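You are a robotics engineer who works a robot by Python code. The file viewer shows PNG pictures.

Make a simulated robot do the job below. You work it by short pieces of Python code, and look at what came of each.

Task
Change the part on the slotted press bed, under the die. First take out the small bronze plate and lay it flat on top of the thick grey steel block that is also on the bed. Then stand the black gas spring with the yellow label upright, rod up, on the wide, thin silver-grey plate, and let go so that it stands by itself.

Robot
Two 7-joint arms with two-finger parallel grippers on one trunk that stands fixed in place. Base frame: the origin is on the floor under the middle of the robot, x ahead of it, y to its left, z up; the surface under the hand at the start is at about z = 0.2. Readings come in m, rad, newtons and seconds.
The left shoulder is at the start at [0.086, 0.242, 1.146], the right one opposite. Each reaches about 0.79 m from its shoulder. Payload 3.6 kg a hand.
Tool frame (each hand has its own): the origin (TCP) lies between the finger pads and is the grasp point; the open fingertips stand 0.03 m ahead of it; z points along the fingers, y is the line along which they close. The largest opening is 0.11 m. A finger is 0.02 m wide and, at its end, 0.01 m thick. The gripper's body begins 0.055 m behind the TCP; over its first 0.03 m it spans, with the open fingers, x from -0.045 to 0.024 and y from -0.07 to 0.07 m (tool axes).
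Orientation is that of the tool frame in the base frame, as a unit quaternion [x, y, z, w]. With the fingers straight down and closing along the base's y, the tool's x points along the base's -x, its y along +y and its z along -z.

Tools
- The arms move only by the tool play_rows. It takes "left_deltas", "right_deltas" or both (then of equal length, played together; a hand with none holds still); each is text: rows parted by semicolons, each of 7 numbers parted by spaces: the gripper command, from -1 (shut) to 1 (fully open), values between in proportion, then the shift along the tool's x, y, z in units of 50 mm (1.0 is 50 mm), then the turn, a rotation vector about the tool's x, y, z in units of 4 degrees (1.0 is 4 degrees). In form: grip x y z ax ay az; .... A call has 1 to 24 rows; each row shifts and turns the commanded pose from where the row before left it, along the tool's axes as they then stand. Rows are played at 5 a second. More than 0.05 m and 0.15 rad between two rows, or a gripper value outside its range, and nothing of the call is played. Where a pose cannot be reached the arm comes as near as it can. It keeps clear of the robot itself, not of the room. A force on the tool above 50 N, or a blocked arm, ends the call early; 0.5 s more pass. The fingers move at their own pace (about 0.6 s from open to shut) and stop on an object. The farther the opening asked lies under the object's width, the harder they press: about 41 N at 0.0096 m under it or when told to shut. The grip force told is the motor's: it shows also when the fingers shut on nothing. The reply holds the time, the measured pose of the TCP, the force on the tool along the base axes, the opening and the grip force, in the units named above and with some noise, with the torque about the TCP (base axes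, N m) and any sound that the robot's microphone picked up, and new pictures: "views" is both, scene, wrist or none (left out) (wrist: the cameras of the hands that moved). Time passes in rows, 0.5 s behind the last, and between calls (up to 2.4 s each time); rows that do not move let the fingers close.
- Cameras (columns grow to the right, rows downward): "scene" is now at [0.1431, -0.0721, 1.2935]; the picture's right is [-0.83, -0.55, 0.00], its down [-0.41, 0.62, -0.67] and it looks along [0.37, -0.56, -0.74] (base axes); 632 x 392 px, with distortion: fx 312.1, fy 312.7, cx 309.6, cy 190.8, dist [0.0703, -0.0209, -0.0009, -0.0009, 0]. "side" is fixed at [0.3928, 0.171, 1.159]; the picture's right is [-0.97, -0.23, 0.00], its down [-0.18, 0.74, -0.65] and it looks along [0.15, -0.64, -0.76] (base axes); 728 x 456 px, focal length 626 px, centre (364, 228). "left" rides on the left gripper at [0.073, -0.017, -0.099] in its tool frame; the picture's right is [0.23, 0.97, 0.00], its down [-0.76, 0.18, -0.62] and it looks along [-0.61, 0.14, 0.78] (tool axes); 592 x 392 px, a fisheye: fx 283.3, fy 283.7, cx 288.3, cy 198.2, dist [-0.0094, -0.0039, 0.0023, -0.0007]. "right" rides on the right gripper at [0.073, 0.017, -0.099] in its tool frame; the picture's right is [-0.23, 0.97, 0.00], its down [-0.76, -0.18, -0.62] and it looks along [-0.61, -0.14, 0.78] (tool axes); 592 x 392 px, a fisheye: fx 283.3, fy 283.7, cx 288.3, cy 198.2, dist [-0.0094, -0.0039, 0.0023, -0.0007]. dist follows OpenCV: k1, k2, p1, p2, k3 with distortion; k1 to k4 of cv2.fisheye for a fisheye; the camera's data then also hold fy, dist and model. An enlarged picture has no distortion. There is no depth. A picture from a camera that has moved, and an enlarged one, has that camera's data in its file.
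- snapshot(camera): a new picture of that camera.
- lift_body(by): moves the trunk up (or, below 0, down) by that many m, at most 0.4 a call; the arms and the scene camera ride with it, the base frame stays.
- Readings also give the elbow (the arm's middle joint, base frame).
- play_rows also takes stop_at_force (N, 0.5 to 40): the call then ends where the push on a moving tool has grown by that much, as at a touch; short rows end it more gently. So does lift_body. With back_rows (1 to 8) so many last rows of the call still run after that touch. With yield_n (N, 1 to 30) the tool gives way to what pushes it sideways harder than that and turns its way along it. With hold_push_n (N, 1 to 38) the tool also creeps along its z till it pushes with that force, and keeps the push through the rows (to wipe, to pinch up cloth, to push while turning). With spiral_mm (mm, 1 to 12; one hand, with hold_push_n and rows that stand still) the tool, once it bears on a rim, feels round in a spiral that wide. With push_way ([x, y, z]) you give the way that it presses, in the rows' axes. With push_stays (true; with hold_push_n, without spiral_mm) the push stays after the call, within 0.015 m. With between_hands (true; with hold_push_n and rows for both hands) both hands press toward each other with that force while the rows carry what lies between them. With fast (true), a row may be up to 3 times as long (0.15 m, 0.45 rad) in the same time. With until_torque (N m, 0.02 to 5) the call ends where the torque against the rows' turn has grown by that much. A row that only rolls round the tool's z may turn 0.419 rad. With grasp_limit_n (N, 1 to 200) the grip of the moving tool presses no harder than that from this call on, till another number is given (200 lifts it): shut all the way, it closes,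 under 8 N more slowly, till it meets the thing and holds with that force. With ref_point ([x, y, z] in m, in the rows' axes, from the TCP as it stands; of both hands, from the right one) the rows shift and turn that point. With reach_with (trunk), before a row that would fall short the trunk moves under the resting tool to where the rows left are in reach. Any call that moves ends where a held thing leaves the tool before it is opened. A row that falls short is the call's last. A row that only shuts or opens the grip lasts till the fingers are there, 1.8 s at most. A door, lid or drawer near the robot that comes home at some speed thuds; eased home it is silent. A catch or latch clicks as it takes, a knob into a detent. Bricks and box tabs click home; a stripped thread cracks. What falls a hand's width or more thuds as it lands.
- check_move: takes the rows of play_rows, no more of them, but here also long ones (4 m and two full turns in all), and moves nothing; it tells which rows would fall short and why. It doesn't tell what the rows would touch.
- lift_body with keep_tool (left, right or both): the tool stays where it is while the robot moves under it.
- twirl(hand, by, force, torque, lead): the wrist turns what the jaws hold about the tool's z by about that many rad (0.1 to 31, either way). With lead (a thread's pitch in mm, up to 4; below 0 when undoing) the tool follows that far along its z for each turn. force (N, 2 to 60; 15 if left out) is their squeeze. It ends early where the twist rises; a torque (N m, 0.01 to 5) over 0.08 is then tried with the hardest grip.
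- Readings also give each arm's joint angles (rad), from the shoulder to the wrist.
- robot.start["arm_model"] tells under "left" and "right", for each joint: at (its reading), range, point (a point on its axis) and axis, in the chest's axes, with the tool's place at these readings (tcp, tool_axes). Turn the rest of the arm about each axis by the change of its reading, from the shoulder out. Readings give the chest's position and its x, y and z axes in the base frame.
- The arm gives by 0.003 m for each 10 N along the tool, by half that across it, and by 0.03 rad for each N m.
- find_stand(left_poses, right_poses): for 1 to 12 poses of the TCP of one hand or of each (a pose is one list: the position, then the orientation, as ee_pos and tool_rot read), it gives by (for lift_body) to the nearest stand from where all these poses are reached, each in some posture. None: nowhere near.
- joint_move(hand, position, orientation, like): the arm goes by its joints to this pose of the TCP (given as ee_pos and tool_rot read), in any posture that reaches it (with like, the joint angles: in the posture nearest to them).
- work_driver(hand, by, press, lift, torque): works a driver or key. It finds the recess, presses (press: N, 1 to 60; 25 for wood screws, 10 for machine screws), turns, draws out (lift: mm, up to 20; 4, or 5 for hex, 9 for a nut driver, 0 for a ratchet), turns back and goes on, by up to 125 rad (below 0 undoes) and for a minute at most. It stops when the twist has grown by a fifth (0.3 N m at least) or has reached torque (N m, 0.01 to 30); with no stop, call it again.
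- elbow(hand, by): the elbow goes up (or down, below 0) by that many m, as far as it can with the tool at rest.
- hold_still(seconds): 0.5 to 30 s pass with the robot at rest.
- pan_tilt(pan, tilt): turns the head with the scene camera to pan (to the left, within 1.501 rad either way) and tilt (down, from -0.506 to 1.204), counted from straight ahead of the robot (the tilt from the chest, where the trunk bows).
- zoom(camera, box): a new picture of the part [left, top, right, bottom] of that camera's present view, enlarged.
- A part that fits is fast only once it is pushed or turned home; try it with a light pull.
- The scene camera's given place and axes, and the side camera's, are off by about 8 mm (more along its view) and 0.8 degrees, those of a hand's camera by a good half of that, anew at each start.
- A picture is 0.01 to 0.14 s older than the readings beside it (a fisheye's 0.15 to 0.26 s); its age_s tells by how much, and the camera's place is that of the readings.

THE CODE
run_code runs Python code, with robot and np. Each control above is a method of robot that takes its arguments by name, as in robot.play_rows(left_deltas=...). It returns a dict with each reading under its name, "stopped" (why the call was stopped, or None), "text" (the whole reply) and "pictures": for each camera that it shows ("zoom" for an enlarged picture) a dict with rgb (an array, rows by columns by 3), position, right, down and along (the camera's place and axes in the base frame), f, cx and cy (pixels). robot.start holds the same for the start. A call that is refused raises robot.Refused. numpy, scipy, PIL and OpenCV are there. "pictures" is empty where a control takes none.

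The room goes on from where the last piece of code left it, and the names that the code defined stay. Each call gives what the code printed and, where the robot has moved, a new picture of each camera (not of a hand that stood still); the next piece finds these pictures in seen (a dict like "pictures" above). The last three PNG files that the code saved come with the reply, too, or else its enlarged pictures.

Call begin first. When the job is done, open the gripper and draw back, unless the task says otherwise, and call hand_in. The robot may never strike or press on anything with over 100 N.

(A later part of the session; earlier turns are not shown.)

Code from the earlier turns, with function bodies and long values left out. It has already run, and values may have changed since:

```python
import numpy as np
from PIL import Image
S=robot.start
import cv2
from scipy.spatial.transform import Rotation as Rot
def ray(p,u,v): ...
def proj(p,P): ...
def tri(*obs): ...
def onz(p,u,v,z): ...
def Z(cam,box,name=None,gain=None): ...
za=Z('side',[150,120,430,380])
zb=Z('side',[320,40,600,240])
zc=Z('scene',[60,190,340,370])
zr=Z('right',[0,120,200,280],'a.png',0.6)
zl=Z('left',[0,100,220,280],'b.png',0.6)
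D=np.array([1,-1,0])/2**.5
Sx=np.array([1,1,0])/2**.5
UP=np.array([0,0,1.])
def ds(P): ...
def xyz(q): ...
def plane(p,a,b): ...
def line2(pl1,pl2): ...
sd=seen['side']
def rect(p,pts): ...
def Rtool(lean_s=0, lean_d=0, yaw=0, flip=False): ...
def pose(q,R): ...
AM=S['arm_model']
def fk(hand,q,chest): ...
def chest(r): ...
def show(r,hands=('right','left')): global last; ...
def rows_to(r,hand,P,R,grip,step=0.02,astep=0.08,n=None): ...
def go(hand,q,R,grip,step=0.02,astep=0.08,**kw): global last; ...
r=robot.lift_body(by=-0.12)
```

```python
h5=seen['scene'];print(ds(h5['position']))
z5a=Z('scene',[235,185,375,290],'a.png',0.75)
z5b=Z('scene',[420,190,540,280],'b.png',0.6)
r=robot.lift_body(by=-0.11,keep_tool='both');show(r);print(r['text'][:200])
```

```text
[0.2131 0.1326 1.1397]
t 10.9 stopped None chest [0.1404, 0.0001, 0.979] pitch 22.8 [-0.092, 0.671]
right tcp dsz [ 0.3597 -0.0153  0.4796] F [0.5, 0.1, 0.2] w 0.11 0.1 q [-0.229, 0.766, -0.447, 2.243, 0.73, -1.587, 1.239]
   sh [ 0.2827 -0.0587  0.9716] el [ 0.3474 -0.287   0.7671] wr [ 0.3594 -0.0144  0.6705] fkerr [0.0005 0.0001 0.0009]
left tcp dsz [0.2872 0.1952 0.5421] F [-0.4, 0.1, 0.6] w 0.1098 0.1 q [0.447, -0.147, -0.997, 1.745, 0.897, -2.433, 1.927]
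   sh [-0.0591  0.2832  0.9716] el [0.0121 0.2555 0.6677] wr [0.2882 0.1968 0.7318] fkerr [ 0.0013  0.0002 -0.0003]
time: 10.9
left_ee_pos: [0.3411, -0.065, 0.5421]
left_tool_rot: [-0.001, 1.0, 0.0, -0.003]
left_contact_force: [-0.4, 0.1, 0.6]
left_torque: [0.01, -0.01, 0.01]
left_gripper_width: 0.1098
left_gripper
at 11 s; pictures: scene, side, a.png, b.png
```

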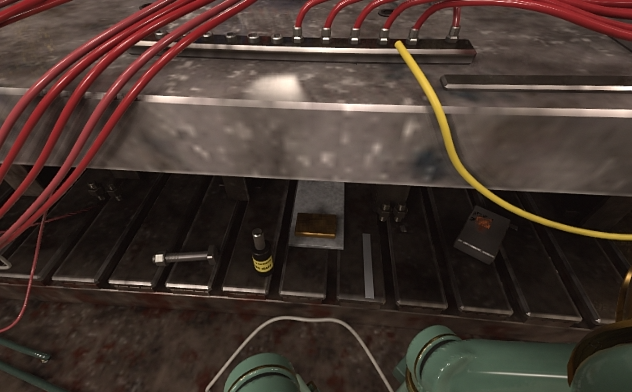

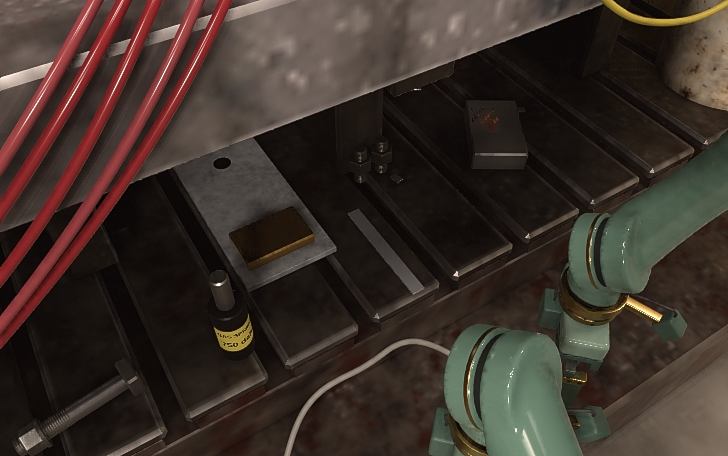

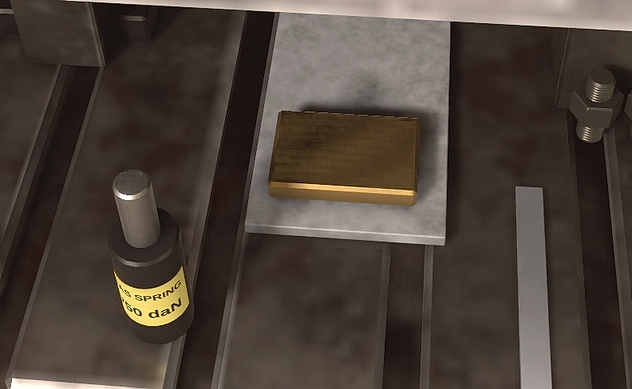

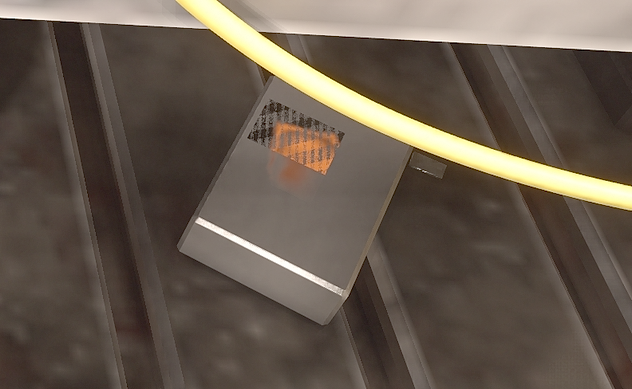

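```python
print(r['text'][-300:])
rows=rows_to(last,'left',np.array([0.40,0.20,0.56]),None,1,0.03)
print(robot.check_move(left_deltas=';'.join(rows))['text'])
r=go('left',ds([0.40,0.20,0.56]),None,1,0.03)
r=robot.lift_body(by=-0.09);show(r);print(r['text'][-300:])
```

```text
angles: [-0.229, 0.766, -0.447, 2.243, 0.73, -1.587, 1.239]
right_elbow: [0.0456, -0.4495, 0.7682]
trunk travel left (down, up): [-0.092, 0.671]
chest position: [0.1404, 0.0001, 0.979]
chest axes: [[0.9216, 0.0001, -0.388], [0.0, 1.0, 0.0001], [0.388, -0.0001, 0.9216]]
head pan, tilt: [-0.7, 0.801]
every row is in reach
t 13.3 stopped None chest [0.1408, 0.0, 0.9786] pitch 22.9 [-0.092, 0.671]
left tcp dsz [0.1425 0.4232 0.56  ] F [-0.2, 0.1, 0.6] w 0.1098 0.1 q [0.333, 0.393, -0.429, 2.173, 1.325, -2.484, 1.578]
   sh [-0.0587  0.2834  0.9713] el [-0.1302  0.3651  0.6772] wr [0.1434 0.4253 0.7499] fkerr [ 0.0014  0.0003 -0.0001]
t 14.9 stopped None chest [0.1853, 0.0007, 0.8894] pitch 30.9 [-0.002, 0.761]
right tcp dsz [ 0.3598 -0.0156  0.3882] F [-0.7, -0.2, -0.2] w 0.11 0.1 q [-0.323, 0.628, -0.295, 2.285, 0.597, -1.525, 1.072]
   sh [ 0.3132 -0.0273  0.8795] el [ 0.3127 -0.2774  0.6908] wr [ 0.3591 -0.0139  0.5803] fkerr [0.0003 0.0011 0.0021]
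left tcp dsz [0.1428 0.4261 0.4703] F [0.3, -0.4, -0.7] w 0.1098 0.0 q [0.567, 0.719, -0.747, 2.3, 1.307, -2.183, 1.756]
   sh [-0.0286  0.3145  0.8796] el [-0.1433  0.4693  0.6324] wr [0.1415 0.4264 0.6605] fkerr [-0.0011  0.0003  0.0002]
angles: [-0.323, 0.628, -0.295, 2.285, 0.597, -1.525, 1.072]
right_elbow: [0.0256, -0.4189, 0.6916]
trunk travel left (down, up): [-0.002, 0.761]
chest position: [0.1853, 0.0007, 0.8894]
chest axes: [[0.8581, 0.0, -0.5134], [0.0, 1.0, 0.0001], [0.5134, -0.0001, 0.8581]]
head pan, tilt: [-0.7, 0.801]
at 15 s; pictures: scene, right, left, side
```

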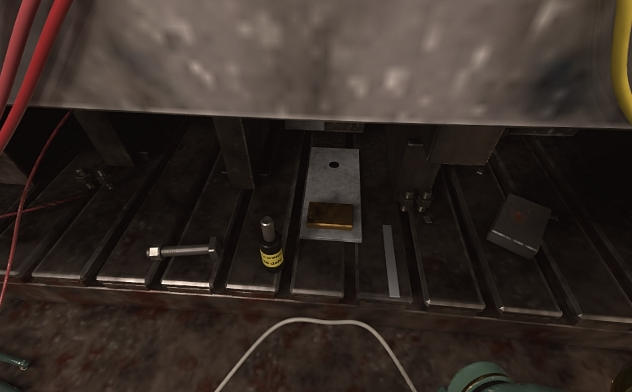

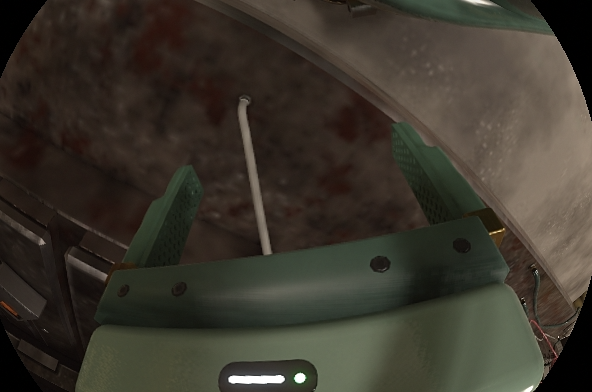

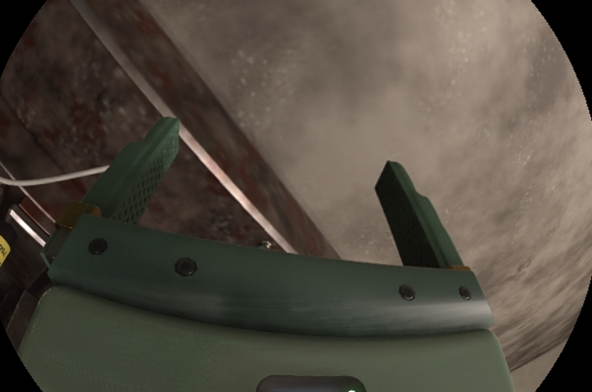

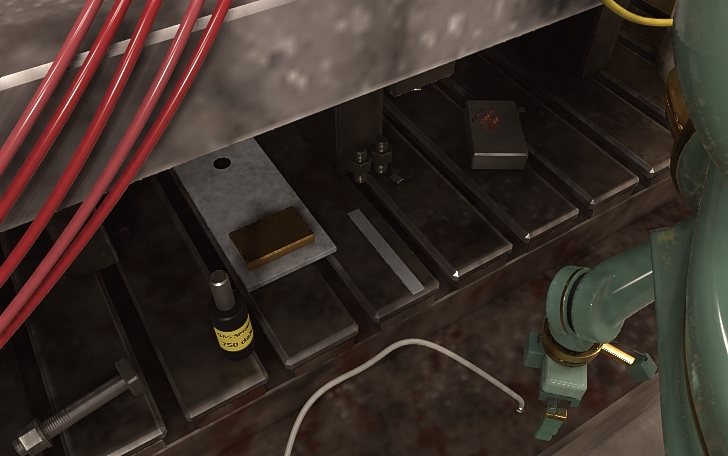

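```python
h6=seen['scene'];print(ds(h6['position']))
z6a=Z('scene',[245,140,405,280],'a.png',0.7)
z6b=Z('scene',[460,180,580,270],'b.png',0.6)
z6c=Z('scene',[200,100,600,250],'c.png',0.5)
CH=chest(last)
from scipy.optimize import least_squares
def ik(hand,P,R,q0,ch=None,w=0.003):
    ch=ch or CH
    rg=np.array(AM[hand]['range'])
    def f(q):
        p,r_,_,_=fk(hand,q,ch)
        return np.r_[p-P,0.2*Rot.from_matrix(R.T@r_).as_rotvec(),w*(q-q0)]
    s=least_squares(f,np.clip(q0,rg[:,0]+1e-3,rg[:,1]-1e-3),bounds=(rg[:,0],rg[:,1]))
    return s.x,np.linalg.norm(s.fun[:3]),np.linalg.norm(s.fun[3:6])/0.2
for q4 in [0.035,0.2,0.4,0.6,0.8]:
    _,_,pts,_=fk('right',[0,0.5,0,q4,0,0,0],CH);print(q4,np.linalg.norm(pts[5]-pts[1]))
SH=fk('right',last['right_joint angles'],CH)[2][1]
def wd(q,R): return np.linalg.norm(xyz(q)-0.19*R[:,2]-SH)
for ld in [0,10,20,30,45]:
    print(ld,[round(wd([0.80,0.175,0.37],Rtool(ls,ld,0,True)),3) for ls in [0,10,20,30,40,50]])
```

```text
[0.2628 0.1826 1.0195]
0.035 0.6008816429605555
0.2 0.6027787263608851
0.4 0.5995904396062678
0.6 0.5904207078491895
0.8 0.5753615536524074
0 [np.float64(0.616), np.float64(0.608), np.float64(0.604), np.float64(0.606), np.float64(0.613), np.float64(0.625)]
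10 [np.float64(0.592), np.float64(0.584), np.float64(0.581), np.float64(0.585), np.float64(0.595), np.float64(0.61)]
20 [np.float64(0.573), np.float64(0.565), np.float64(0.563), np.float64(0.568), np.float64(0.58), np.float64(0.598)]
30 [np.float64(0.56), np.float64(0.551), np.float64(0.55), np.float64(0.557), np.float64(0.57), np.float64(0.589)]
45 [np.float64(0.553), np.float64(0.545), np.float64(0.544), np.float64(0.551), np.float64(0.565), np.float64(0.585)]
at 15 s; pictures: a.png, b.png, c.png
```

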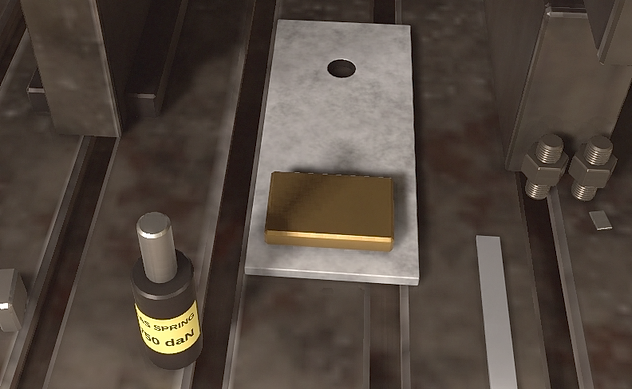

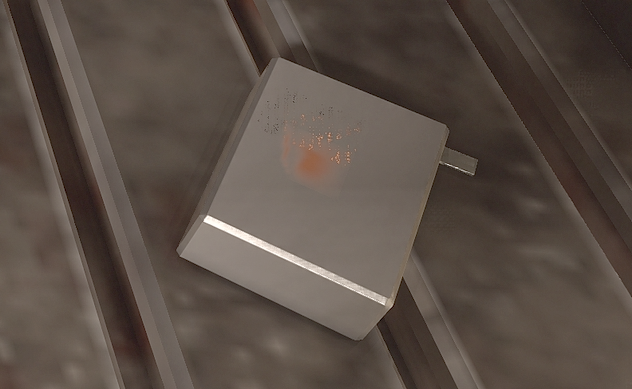

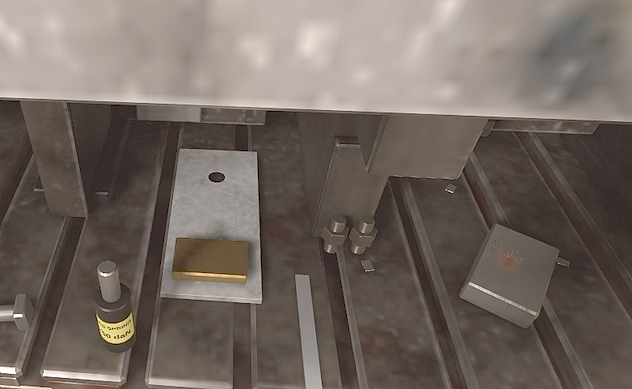

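```python
def T(*o):
    X,e=tri(*o);return ds(X),e
print('bronze NL',T((za,291,251),(z6a,265,231)),'NR',T((za,406,201),(z6a,394,238)),'FL',T((za,257,198),(z6a,272,172)),'FR',T((za,371,152),(z6a,391,178)))
print('rod',T((za,238,275),(z6a,153,224)))
print('block NL',T((zb,398,259),(z6b,205,216)),'NR',T((zb,517,260),(z6b,390,300)),'FL',T((zb,379,139),(z6b,275,58)),'FR',T((zb,492,139),(z6b,448,127)))
print('block bottom NL',T((zb,390,293),(z6b,178,252)))
print('stud1',T((zb,137,247),(z6a,550,141)),'stud2',T((zb,186,226),(z6a,598,143)))
print('pillar foot',T((zb,90,308),(z6a,508,170)))
print('hang?',T((zb,212,128),(z6c,365,175)),T((zb,350,78),(z6c,463,179)))
for p,uv in [(h5,(480,217)),(h5,(570,238)),(h5,(625,242)),(sd,(660,22))]:
    for d in (0.40,0.43):
        o,dd=ray(p,*uv);print(ds(o+dd*(d-o@D)/(dd@D)),end=' ')
    print()
Rv=Rtool(0,30,0,True)
rows=rows_to(last,'right',xyz([0.56,0.05,0.50]),Rv,1)
print(len(rows),robot.check_move(right_deltas=';'.join(rows))['text'])
```

```text
bronze NL (array([0.7797, 0.2341, 0.3609]), [0.0, 0.0]) NR (array([0.7907, 0.11  , 0.3466]), [0.0018, 0.0018]) FL (array([0.8583, 0.2342, 0.3577]), [0.0004, 0.0004]) FR (array([0.8541, 0.114 , 0.3616]), [0.0025, 0.0025])
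rod (array([0.665 , 0.3069, 0.5072]), [0.0004, 0.0004])
block NL (array([ 0.8212, -0.2631,  0.3305]), [0.0019, 0.0019]) NR (array([ 0.7909, -0.3784,  0.2977]), [0.0019, 0.0019]) FL (array([ 0.9575, -0.3477,  0.3361]), [0.0035, 0.0035]) FR (array([ 0.9131, -0.4486,  0.3249]), [0.0037, 0.0037])
block bottom NL (array([ 0.8276, -0.267 ,  0.2835]), [0.0022, 0.0022])
stud1 (array([ 0.8791, -0.0374,  0.4048]), [0.001, 0.001]) stud2 (array([ 0.88  , -0.0836,  0.4049]), [0.0012, 0.0012])
pillar foot (array([ 0.9311, -0.0213,  0.3035]), [0.0013, 0.0013])
hang? (array([0.721 , 0.0056, 0.6377]), [0.0, 0.0]) (array([ 0.7461, -0.1179,  0.6155]), [0.0028, 0.0028])
[0.4    0.0003 0.9265] [ 0.43   -0.0209  0.8923] 
[ 0.4    -0.0817  0.9065] [ 0.43   -0.116   0.8691] 
[ 0.4    -0.1252  0.9064] [ 0.43   -0.1666  0.8689] 
[ 0.4    -0.0089  0.9074] [ 0.43   -0.0592  0.8763] 
12 every row is in reach
at 15 s; pictures: scene, side
```

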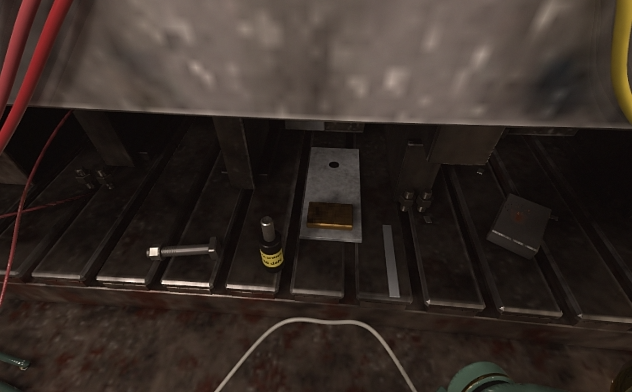

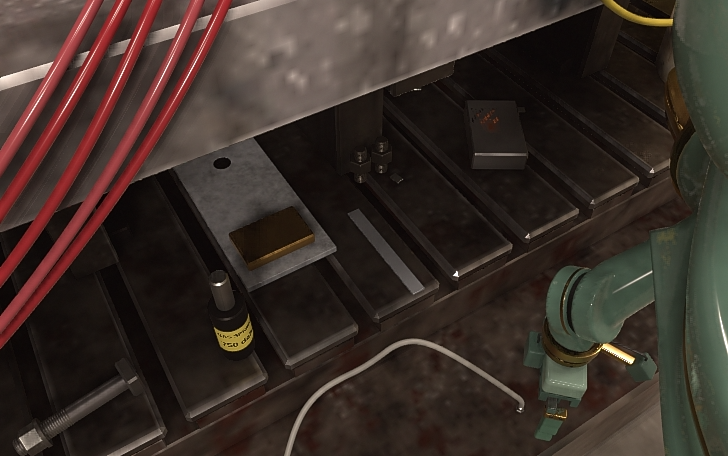

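```python
r=go('right',[0.56,0.05,0.50],Rv,1,views='both')
w1=r['pictures']['right']
def big(p,name,g=0.6,k=1.8): Image.fromarray(cv2.resize((255*(p['rgb']/255.)**g).astype(np.uint8),None,fx=k,fy=k,interpolation=cv2.INTER_CUBIC)).save(name)
big(w1,'a.png')
```

```text
t 17.8 stopped None chest [0.1855, 0.0008, 0.8893] pitch 30.9 [-0.002, 0.761]
right tcp dsz [0.5605 0.0492 0.5009] F [-0.4, 0.6, -1.2] w 0.11 0.1 q [0.117, 0.925, -0.29, 2.403, 0.71, -1.906, 0.609]
   sh [ 0.3133 -0.0271  0.8795] el [ 0.4477 -0.2381  0.6907] wr [0.4649 0.0499 0.6674] fkerr [0.0007 0.0015 0.0019]
at 18 s; pictures: scene, right, side, a.png
```

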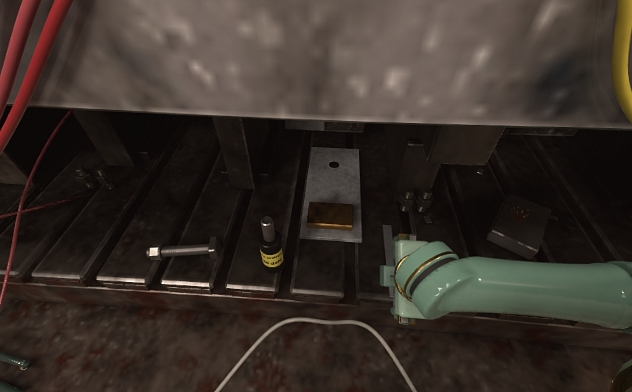

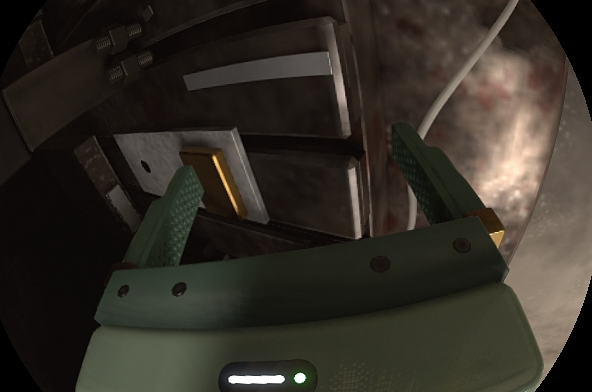

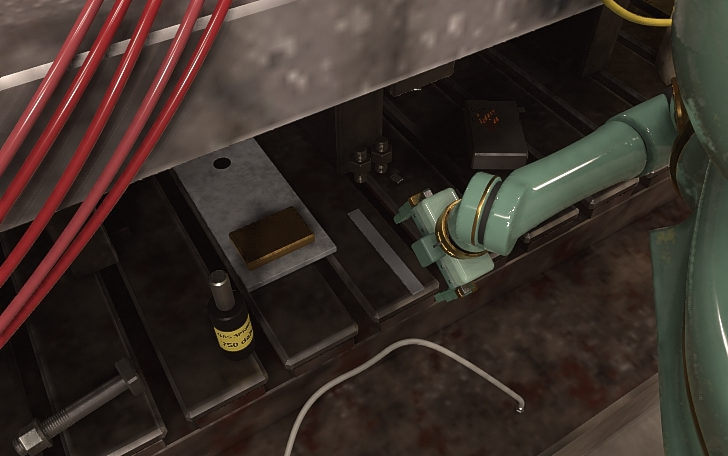

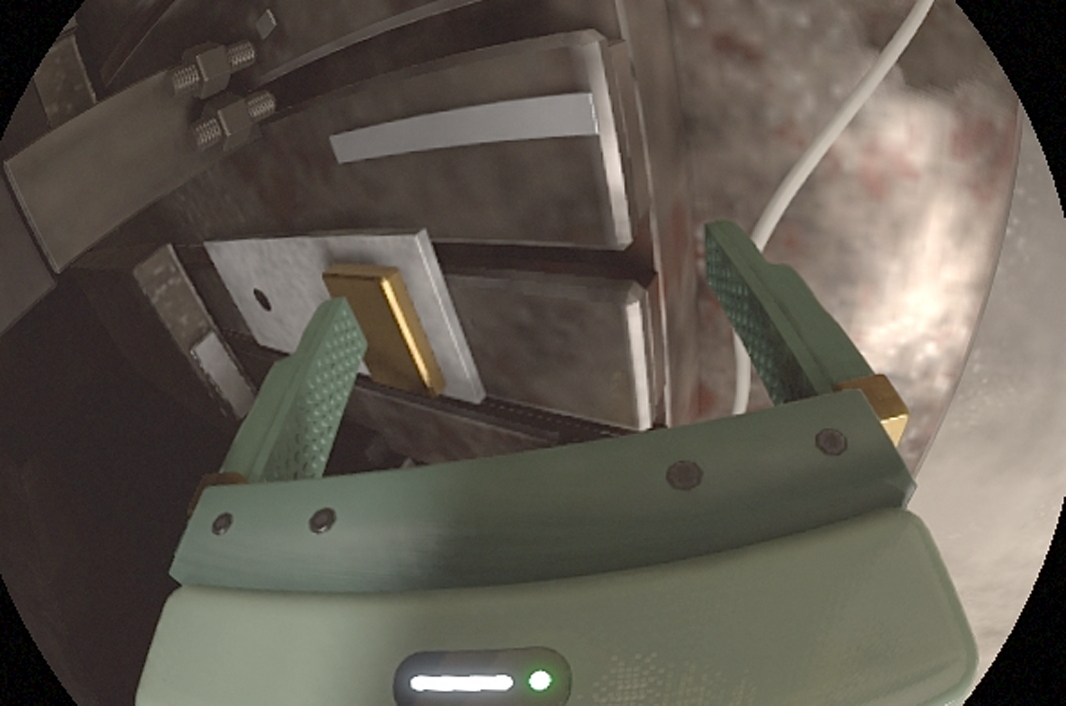

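```python
w1a=Z('right',[160,100,300,240],'a.png',0.6)
def Rlook(az,pitch,xup=False):
    # tool z: azimuth az (deg from +D toward +S), pitch below level; camera (tool +x) underneath unless xup
    h=np.cos(np.radians(az))*D+np.sin(np.radians(az))*Sx
    z=np.cos(np.radians(pitch))*h-np.sin(np.radians(pitch))*UP
    x=-np.sin(np.radians(pitch))*h-np.cos(np.radians(pitch))*UP
    if xup:x=-x
    return np.stack([x,np.cross(z,x),z],1)
for az in (-30,-15,0):
  for q in ([0.38,0.38,0.52],[0.42,0.42,0.52]):
    rows=rows_to(last,'left',xyz(q),Rlook(az,25),1,0.03,0.1)
    print(az,q,len(rows),robot.check_move(left_deltas=';'.join(rows))['text'])
```

```text
-30 [0.38, 0.38, 0.52] 17 every row is in reach
-30 [0.42, 0.42, 0.52] 17 every row is in reach
-15 [0.38, 0.38, 0.52] 16 every row is in reach
-15 [0.42, 0.42, 0.52] 16 every row is in reach
0 [0.38, 0.38, 0.52] 14 every row is in reach
0 [0.42, 0.42, 0.52] 14 every row is in reach
at 18 s; pictures: scene, side, a.png
```

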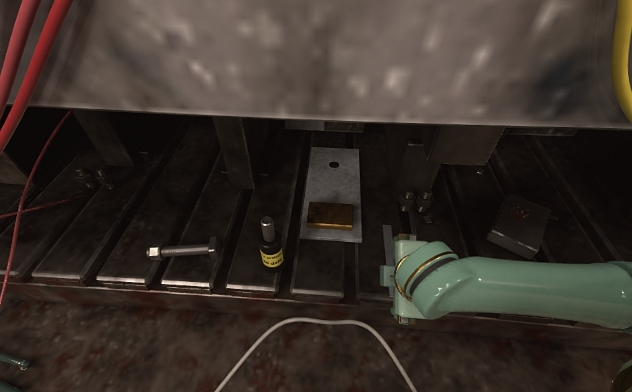

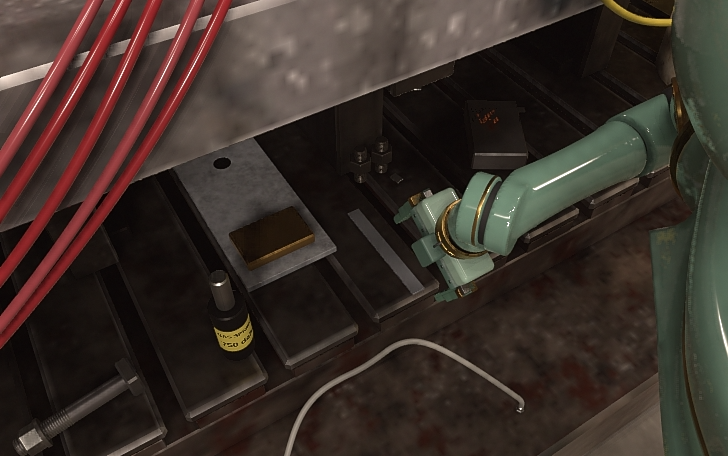

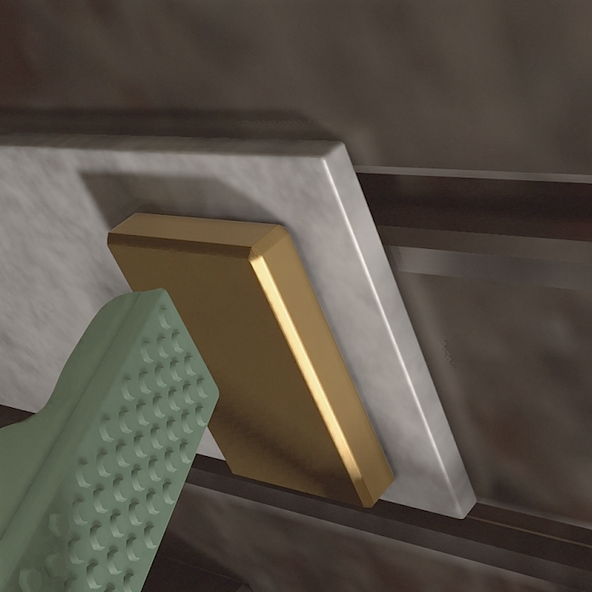

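```python
r=go('left',[0.40,0.42,0.53],Rlook(-25,28),1,0.03,0.1,views='both')
l1=r['pictures']['left']
def bigL(p,name,g=0.5,k=1.8): Image.fromarray(cv2.resize((255*(p['rgb'][::-1,::-1]/255.)**g).astype(np.uint8),None,fx=k,fy=k,interpolation=cv2.INTER_CUBIC)).save(name)
bigL(l1,'a.png')
print('bronze NR top',T((za,403,199),(z6a,392,236),(w1a,254,254)),T((za,403,199),(w1a,254,254)),T((z6a,392,236),(w1a,254,254)))
print('bronze NL top',T((za,291,250),(z6a,267,230),(w1a,366,505)))
print('bronze FR top',T((za,371,152),(z6a,390,178),(w1a,108,242)))
print('silver NR top',T((za,445,223),(z6a,419,279),(w1a,325,156)),'NL',T((za,291,294),(z6a,245,269),(w1a,461,517)))
```

```text
t 22.1 stopped None chest [0.1856, 0.0007, 0.8893] pitch 30.9 [-0.002, 0.761]
left tcp dsz [0.3997 0.42   0.5308] F [-0.6, 0.1, 0.2] w 0.1098 0.1 q [0.97, 0.569, -0.953, 1.81, 1.34, -0.693, -0.389]
   sh [-0.0284  0.3147  0.8795] el [-0.0409  0.5117  0.6361] wr [0.2475 0.4911 0.6216] fkerr [-0.0001  0.0005  0.0009]
bronze NR top (array([0.7625, 0.1216, 0.3843]), [0.0034, 0.0062, 0.0035]) (array([0.7632, 0.1249, 0.3821]), [0.001, 0.001]) (array([0.756 , 0.1184, 0.3905]), [0.004, 0.004])
bronze NL top (array([0.762 , 0.2352, 0.3842]), [0.0033, 0.0046, 0.0018])
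bronze FR top (array([0.8303, 0.1214, 0.3874]), [0.0027, 0.0048, 0.0021])
silver NR top (array([0.731 , 0.0954, 0.3664]), [0.0038, 0.0054, 0.0019]) NL (array([0.7324, 0.2519, 0.365 ]), [0.0032, 0.004, 0.0014])
at 22 s; pictures: scene, left, side, a.png
```

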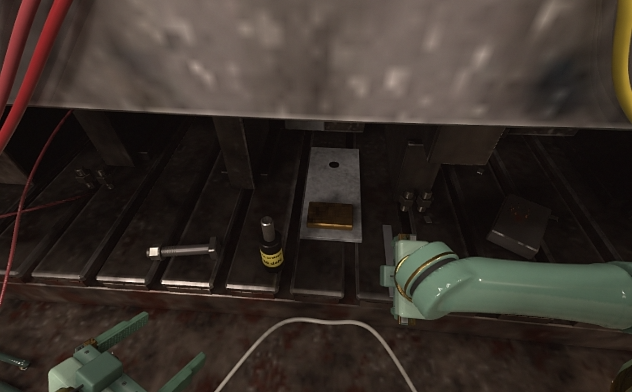

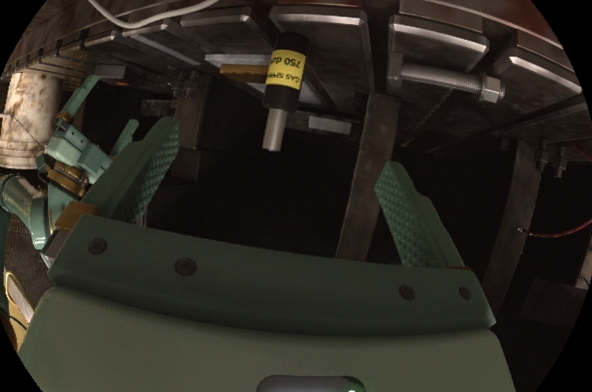

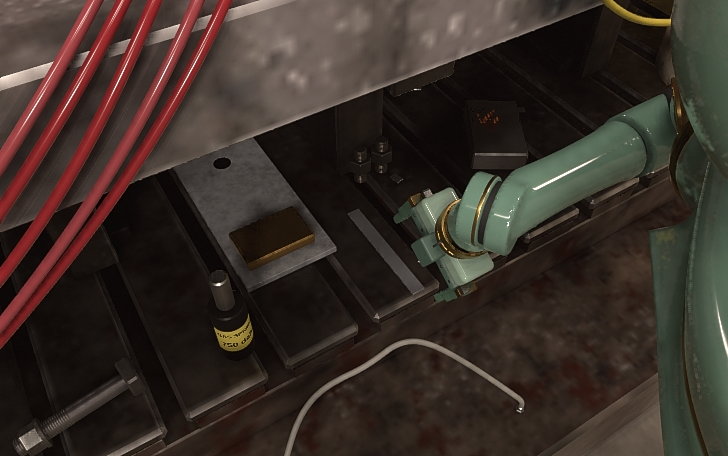

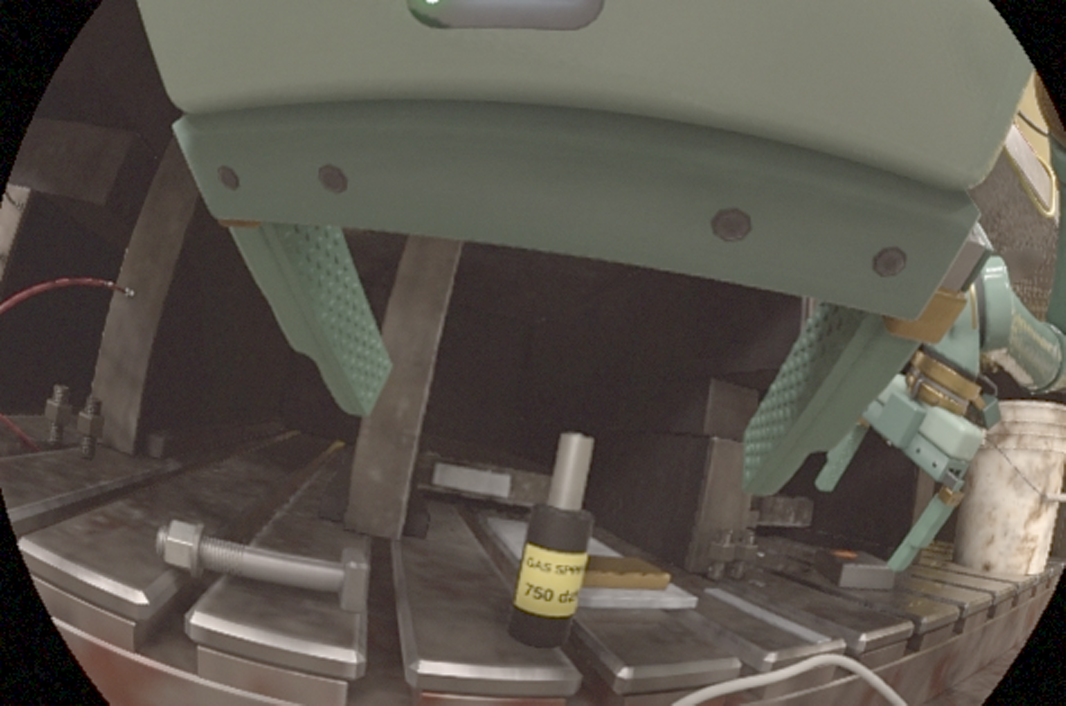

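```python
def ZL(box,name,g=0.5,cam='left'):
    p=robot.zoom(camera=cam,box=box)['pictures']['zoom']
    q=dict(p);h,w=p['rgb'].shape[:2]
    q['rgb']=p['rgb'][::-1,::-1].copy();q['right']=-p['right'];q['down']=-p['down'];q['cx']=w-1-p['cx'];q['cy']=h-1-p['cy']
    Image.fromarray((255*(q['rgb']/255.)**g).astype(np.uint8)).save(name);return q
l1a=ZL([170,10,330,170],'a.png')
print({k:v for k,v in l1a.items() if k!='rgb'})
r=go('left',[0.40,0.30,0.56],Rlook(-50,14),1,0.03,0.1,views='both')
l2=r['pictures']['left'];bigL(l2,'b.png')
```

```text
{'position': array([0.5224, 0.1216, 0.5126]), 'right': array([-0.8812, -0.4317,  0.1927]), 'down': array([-0.0966, -0.2345, -0.9673]), 'along': array([ 0.4628, -0.871 ,  0.1649]), 'f': 786.3, 'cx': 153.3, 'cy': -79.60000000000002, 'age_s': 0.192}
t 23.9 stopped None chest [0.1856, 0.0007, 0.8893] pitch 30.9 [-0.002, 0.761]
left tcp dsz [0.3985 0.298  0.5608] F [0.0, -0.6, -0.1] w 0.1098 0.0 q [0.97, 0.422, -1.023, 1.752, 1.932, -0.831, -0.979]
   sh [-0.0284  0.3147  0.8795] el [-0.0059  0.4859  0.6179] wr [0.2798 0.4402 0.6083] fkerr [0.001  0.0007 0.0019]
at 24 s; pictures: scene, left, side, a.png, b.png
```

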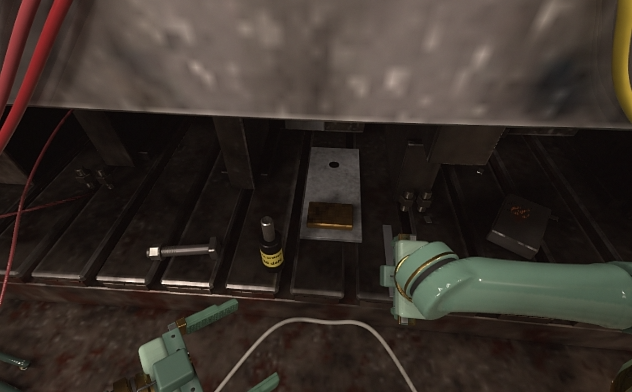

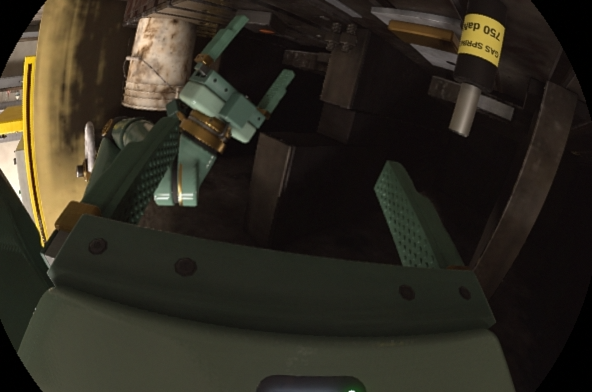

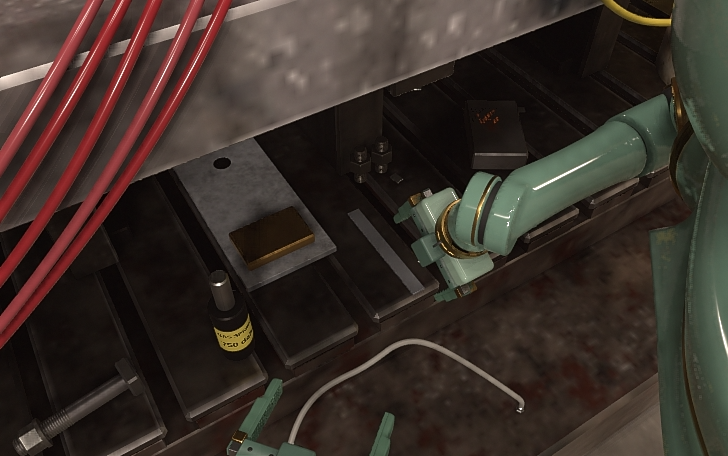

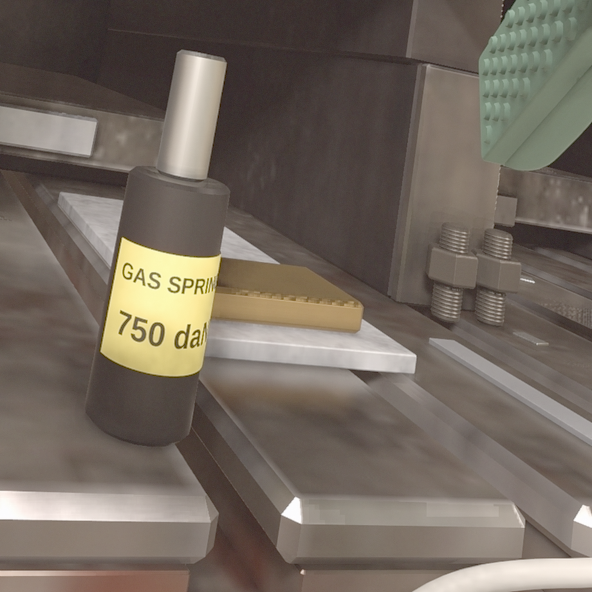

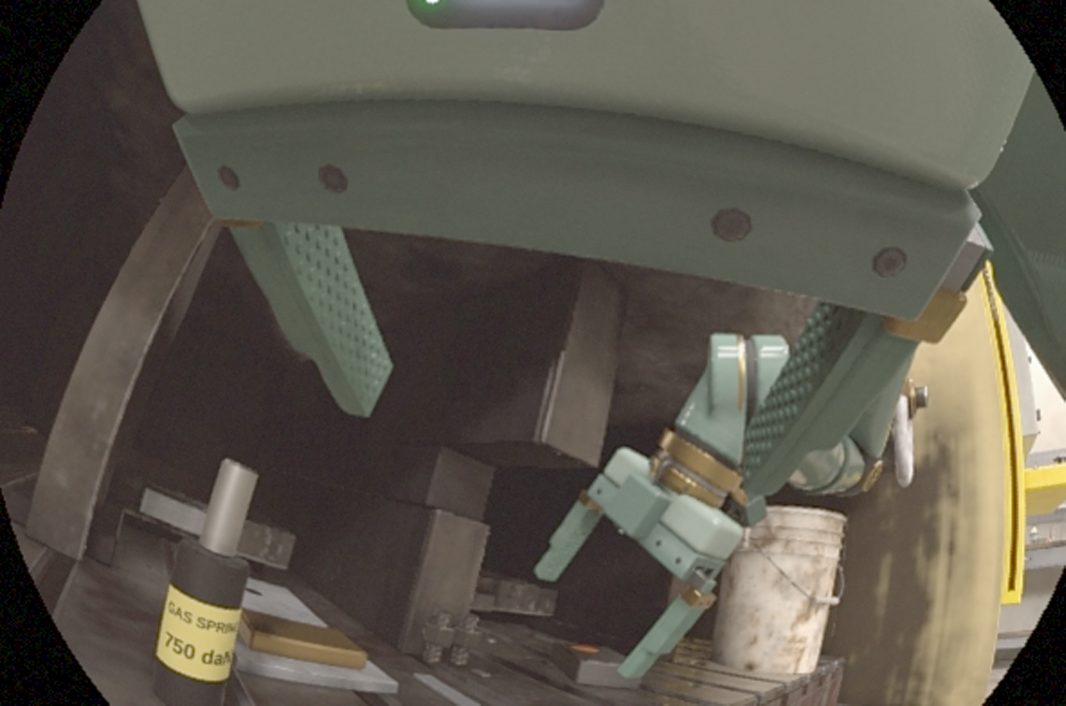

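```python
l2a=ZL([220,0,390,170],'a.png',0.45)
l2b=ZL([360,0,510,150],'b.png',0.5)
w1b=Z('right',[90,0,380,260],'c.png',0.55)
```

```text
at 24 s; pictures: a.png, b.png, c.png
```

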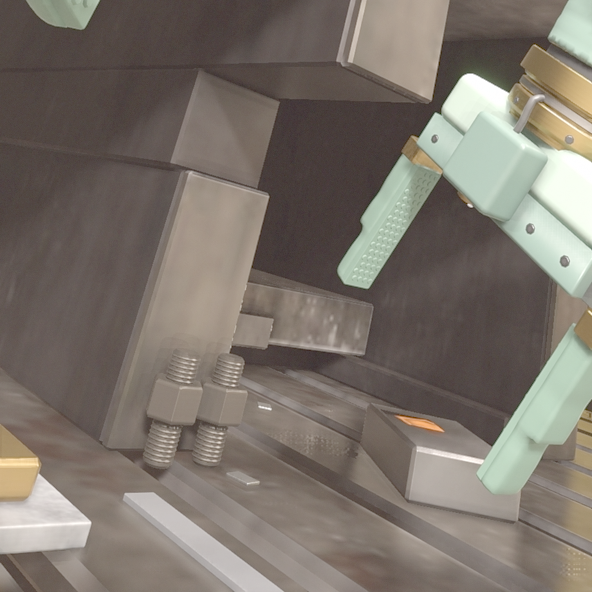

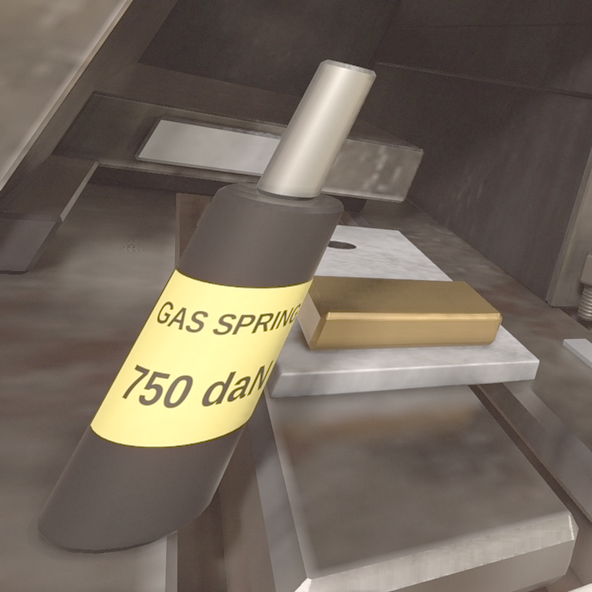

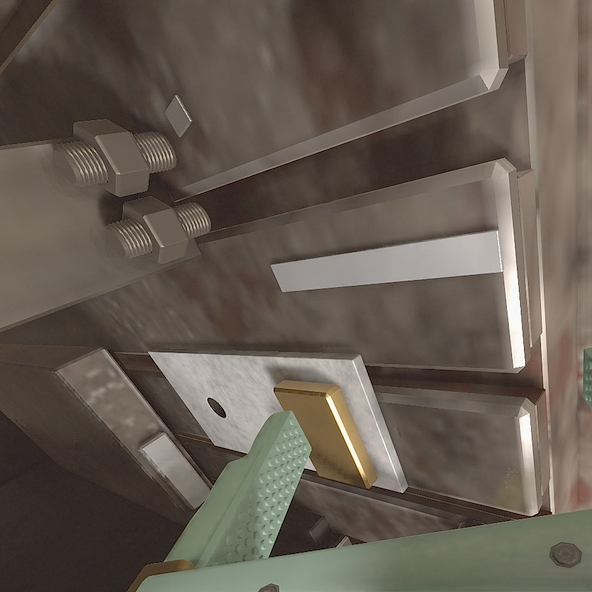

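```python
CAM={}
def reg(cam,flip,**ps_):
    for k,p in ps_.items(): CAM[k]=(cam,flip,p)
reg('side',0,za=za,zb=zb);reg('scene',0,zc=zc,z5a=z5a,z5b=z5b,z6a=z6a,z6b=z6b,z6c=z6c);reg('right',0,w1a=w1a,w1b=w1b,zr=zr);reg('left',1,l1a=l1a,l2a=l2a,l2b=l2b);reg('left',0,zl=zl)
OBS={
'rod':dict(za=(238,275),zc=(274,158),z5a=(131,181),z6a=(153,224),l1a=(201,55),l2b=(348,66)),
'sNR':dict(za=(445,223),zc=(450,141),z5a=(445,239),z6a=(419,279),w1a=(325,156),l1a=(416,355),l2a=(90,522),l2b=(539,361)),
'sNL':dict(za=(291,294),zc=(346,158),z5a=(246,227),z6a=(245,269),w1a=(461,517),l2b=(279,368)),
'sFR':dict(z6a=(410,25),w1b=(149,352),l2b=(400,231)),
'sFL':dict(z6a=(279,19),l1a=(61,193)),
'hole':dict(za=(245,75),z6a=(341,68),w1b=(216,407),l2b=(340,245)),
'stFR':dict(za=(485,156),zc=(495,103),z5a=(542,187),z6a=(500,236),w1b=(271,265),l2a=(153,492),l1a=(450,340),zl=(246,216)),
'stFL':dict(za=(465,163),zc=(482,104),z5a=(516,186),z6a=(476,235),w1b=(282,292),l2a=(124,494),l1a=(430,339),l2b=(563,340),zl=(266,232)),
'stNR':dict(za=(599,295),zc=(515,217),w1b=(498,231),zl=(337,122)),
'stNL':dict(za=(582,305),zc=(499,219),w1b=(501,271),zl=(358,140)),
'chip':dict(za=(551,102),zb=(219,316),z6a=(600,220),w1b=(178,115),l2a=(243,479),l1a=(531,338),zl=(129,157)),
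'stud1':dict(zb=(137,247),z6a=(550,141),l1a=(455,226),l2a=(187,353)),
'stud2':dict(zb=(186,226),z6a=(598,143),l1a=(499,232),l2a=(231,356)),
'kNL':dict(zb=(398,259),z6b=(205,216),z5b=(198,218),l2a=(416,449),zr=(412,301)),
'kNR':dict(zb=(517,260),z6b=(390,300),z5b=(346,291),zr=(325,233)),
'kNLb':dict(zb=(390,293),z6b=(178,252),l2a=(405,499),zr=(431,282)),
'kFL':dict(zb=(379,139),z6b=(275,58),l2a=(370,404),zr=(322,345)),
'kFR':dict(zb=(492,139),z6b=(448,127),zr=(233,288)),
'hL':dict(zb=(212,128),z6c=(365,175),l2a=(350,66)),
'hR':dict(zb=(350,78),z6c=(463,179),l2a=(431,102)),
'bNR':dict(za=(403,199),z6a=(392,235),w1a=(254,254),l1a=(360,303),l2b=(499,314)),
'bNL':dict(za=(291,250),z6a=(267,230),w1a=(364,505),l2b=(323,314)),
'bFR':dict(za=(371,152),z6a=(390,178),w1a=(108,242),l1a=(304,266),l2b=(463,282)),
'bFL':dict(za=(258,198),z6a=(273,172),w1a=(233,473)),
'bNRb':dict(za=(407,212),z6a=(393,250),w1a=(285,226),l1a=(360,331),l2b=(494,344)),
}
cams=['side','scene','right','left'];SIG={'side':(0.006,0.6),'scene':(0.006,0.6),'right':(0.0035,0.35),'left':(0.0035,0.35)}
OFF={c:np.zeros(6) for c in cams}
def corr(p,cam,flip=0,off=None):
    o=OFF[cam] if off is None else off
    B=np.stack([p['right'],p['down'],p['along']],1);F=np.diag([-1,-1,1.]) if flip else np.eye(3)
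    B0=B@F;B1=B0@Rot.from_rotvec(o[3:]).as_matrix()@F
    q=dict(p);q['position']=p['position']+B0@o[:3];q['right'],q['down'],q['along']=B1.T;return q
def BA():
    global PT
    names=list(OBS);X0=[tri(*[(CAM[k][2],*uv) for k,uv in OBS[n].items()])[0] for n in names]
    pics=list(CAM)
    def f(x,det=False):
        off={c:x[6*i:6*i+6] for i,c in enumerate(cams)};X=x[24:].reshape(-1,3)
        cp={k:corr(CAM[k][2],CAM[k][0],CAM[k][1],off[CAM[k][0]]) for k in pics}
        out=[];dd=[]
        for n,P in zip(names,X):
            for k,uv in OBS[n].items():
                e=proj(cp[k],P)[0]-uv;out+=list(e/2.0);dd.append((n,k,e))
        for c in cams: out+=list(off[c][:3]/SIG[c][0])+list(off[c][3:]/np.radians(SIG[c][1]))
        return dd if det else np.array(out)
    s=least_squares(f,np.r_[np.zeros(24),np.ravel(X0)],loss='soft_l1',x_scale=0.01)
    for i,c in enumerate(cams): OFF[c]=s.x[6*i:6*i+6];print(c,OFF[c][:3],np.degrees(OFF[c][3:]))
    PT={n:ds(P) for n,P in zip(names,s.x[24:].reshape(-1,3))}
    for n in names: print(n,PT[n])
    dd=f(s.x,True);print('rms',np.sqrt(np.mean([e@e for _,_,e in dd])),[(n,k,e.round(1)) for n,k,e in dd if np.linalg.norm(e)>4])
BA()
Rr=Rot.from_quat(last['right_tool_rot']).as_matrix();Pr=np.array(last['right_ee_pos'])
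print(proj(corr(l2a,'left',1),[Pr+Rr@[0,0.06,0.03],Pr+Rr@[0,-0.06,0.03]]))
```

```text
side [-0.0017 -0.0001  0.0011] [ 0.0285 -0.0101  0.2199]
scene [ 0.0008 -0.0037  0.0032] [-0.164  -0.5706  0.5537]
right [ 0.0002 -0.     -0.0004] [ 0.1205 -0.2074 -0.5337]
left [0.0026 0.0032 0.0027] [-0.2132  0.4516  0.3133]
rod [0.6579 0.3101 0.5206]
sNR [0.7355 0.0985 0.3634]
sNL [0.7371 0.2565 0.363 ]
sFR [1.0987 0.0982 0.3642]
sFL [1.105  0.2556 0.3621]
hole [1.0192 0.1769 0.363 ]
stFR [0.7951 0.0198 0.3555]
stFL [0.7952 0.0411 0.3551]
stNR [0.597  0.0198 0.3529]
stNL [0.597  0.0406 0.3533]
chip [ 0.8245 -0.0802  0.353 ]
stud1 [ 0.8583 -0.0229  0.4254]
stud2 [ 0.8576 -0.0669  0.4265]
kNL [ 0.7717 -0.2131  0.3897]
kNR [ 0.7233 -0.2946  0.3879]
kNLb [ 0.7719 -0.2108  0.3548]
kFL [ 0.8988 -0.2923  0.392 ]
kFR [ 0.8423 -0.3687  0.398 ]
hL [0.7139 0.0117 0.6441]
hR [ 0.7114 -0.0861  0.6452]
bNR [0.7643 0.1247 0.3826]
bNL [0.7664 0.2397 0.3818]
bFR [0.8372 0.1256 0.3841]
bFL [0.8376 0.2391 0.3844]
bNRb [0.7627 0.1231 0.3664]
rms 1.4383825070733267 [('sNL', 'l2b', array([2. , 4.5]))]
[[498.7509 492.741 ]
 [354.8096 286.4632]]
at 24 s; pictures: none, as the robot has not moved
```

```python
BOX={'hang':([0.71,-0.09,0.643],[1.3,0.022,0.95]),'die':([0.42,-2,0.865],[2,2,1.0]),'pillar':([0.875,-0.09,0.35],[1.3,0.0,0.65]),'studs':([0.83,-0.09,0.35],[0.88,0,0.43])}
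def bd(P,b):
    q=ds(P);return np.linalg.norm(np.maximum(0,np.maximum(np.array(b[0])-q,q-np.array(b[1]))),axis=-1)
def clear(q,hand='right'):
    p,R,pts,_=fk(hand,q,CH);t=np.linspace(0,1,30)[:,None]
    seg={'up':pts[1]+t*(pts[3]-pts[1]),'fore':pts[3]+t*(pts[5]-pts[3]),'hand':pts[5]+t*(p-0.06*R[:,2]-pts[5]),'cam':(p+R@[0.073,0.017,-0.099])[None]}
    return {k:min((round(float(bd(v,b).min()),3),n) for n,b in BOX.items()) for k,v in seg.items()}
BC=np.array([0.801,0.182,0.366])
for ls,ld in [(10,4),(15,0),(15,4),(20,4),(15,7)]:
    R=Rtool(ls,ld,0,True);P=xyz(BC+[0,0,0.003])-0.03*R[:,2]
    q,e,ea=ik('right',P,R,np.array(last['right_joint angles']))
    pts=fk('right',q,CH)[2]
    print(ls,ld,q,round(e,4),'el',ds(pts[3]),'wr',ds(pts[5]),clear(q))
    rows=rows_to(last,'right',P,R,1)
    print('  ',robot.check_move(right_deltas=';'.join(rows))['text'][:300])
```

```text
10 4 [ 1.1716  0.4786 -0.2256  0.7221  1.0569 -1.4292 -0.6363] 0.0004 el [0.544  0.0084 0.6707] wr [0.7853 0.1436 0.5853] {'up': (0.061, 'die'), 'fore': (0.072, 'hang'), 'hand': (0.135, 'hang'), 'cam': (0.116, 'studs')}
   every row is in reach
15 0 [ 1.2173  0.4703 -0.1366  0.5954  1.1247 -1.427  -0.7761] 0.0005 el [0.5508 0.0153 0.6798] wr [0.8002 0.1249 0.5818] {'up': (0.058, 'die'), 'fore': (0.06, 'hang'), 'hand': (0.12, 'hang'), 'cam': (0.101, 'studs')}
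   every row is in reach
15 4 [ 1.1256  0.4964 -0.1753  0.757   1.1204 -1.39   -0.7088] 0.0003 el [ 0.5404 -0.004   0.665 ] wr [0.7856 0.1249 0.5812] {'up': (0.063, 'die'), 'fore': (0.062, 'hang'), 'hand': (0.12, 'hang'), 'cam': (0.104, 'studs')}
   every row is in reach
20 4 [ 1.0874  0.5055 -0.1175  0.7712  1.1833 -1.3524 -0.7958] 0.0003 el [ 0.5367 -0.0133  0.6604] wr [0.786  0.1067 0.5754] {'up': (0.064, 'die'), 'fore': (0.055, 'hang'), 'hand': (0.108, 'hang'), 'cam': (0.094, 'studs')}
   every row is in reach
15 7 [ 1.0721  0.5157 -0.2045  0.8494  1.1017 -1.3478 -0.6694] 0.0003 el [ 0.5344 -0.0165  0.6579] wr [0.7746 0.125  0.5801] {'up': (0.065, 'die'), 'fore': (0.064, 'hang'), 'hand': (0.121, 'hang'), 'cam': (0.107, 'studs')}
   every row is in reach
at 24 s; pictures: scene, side
```

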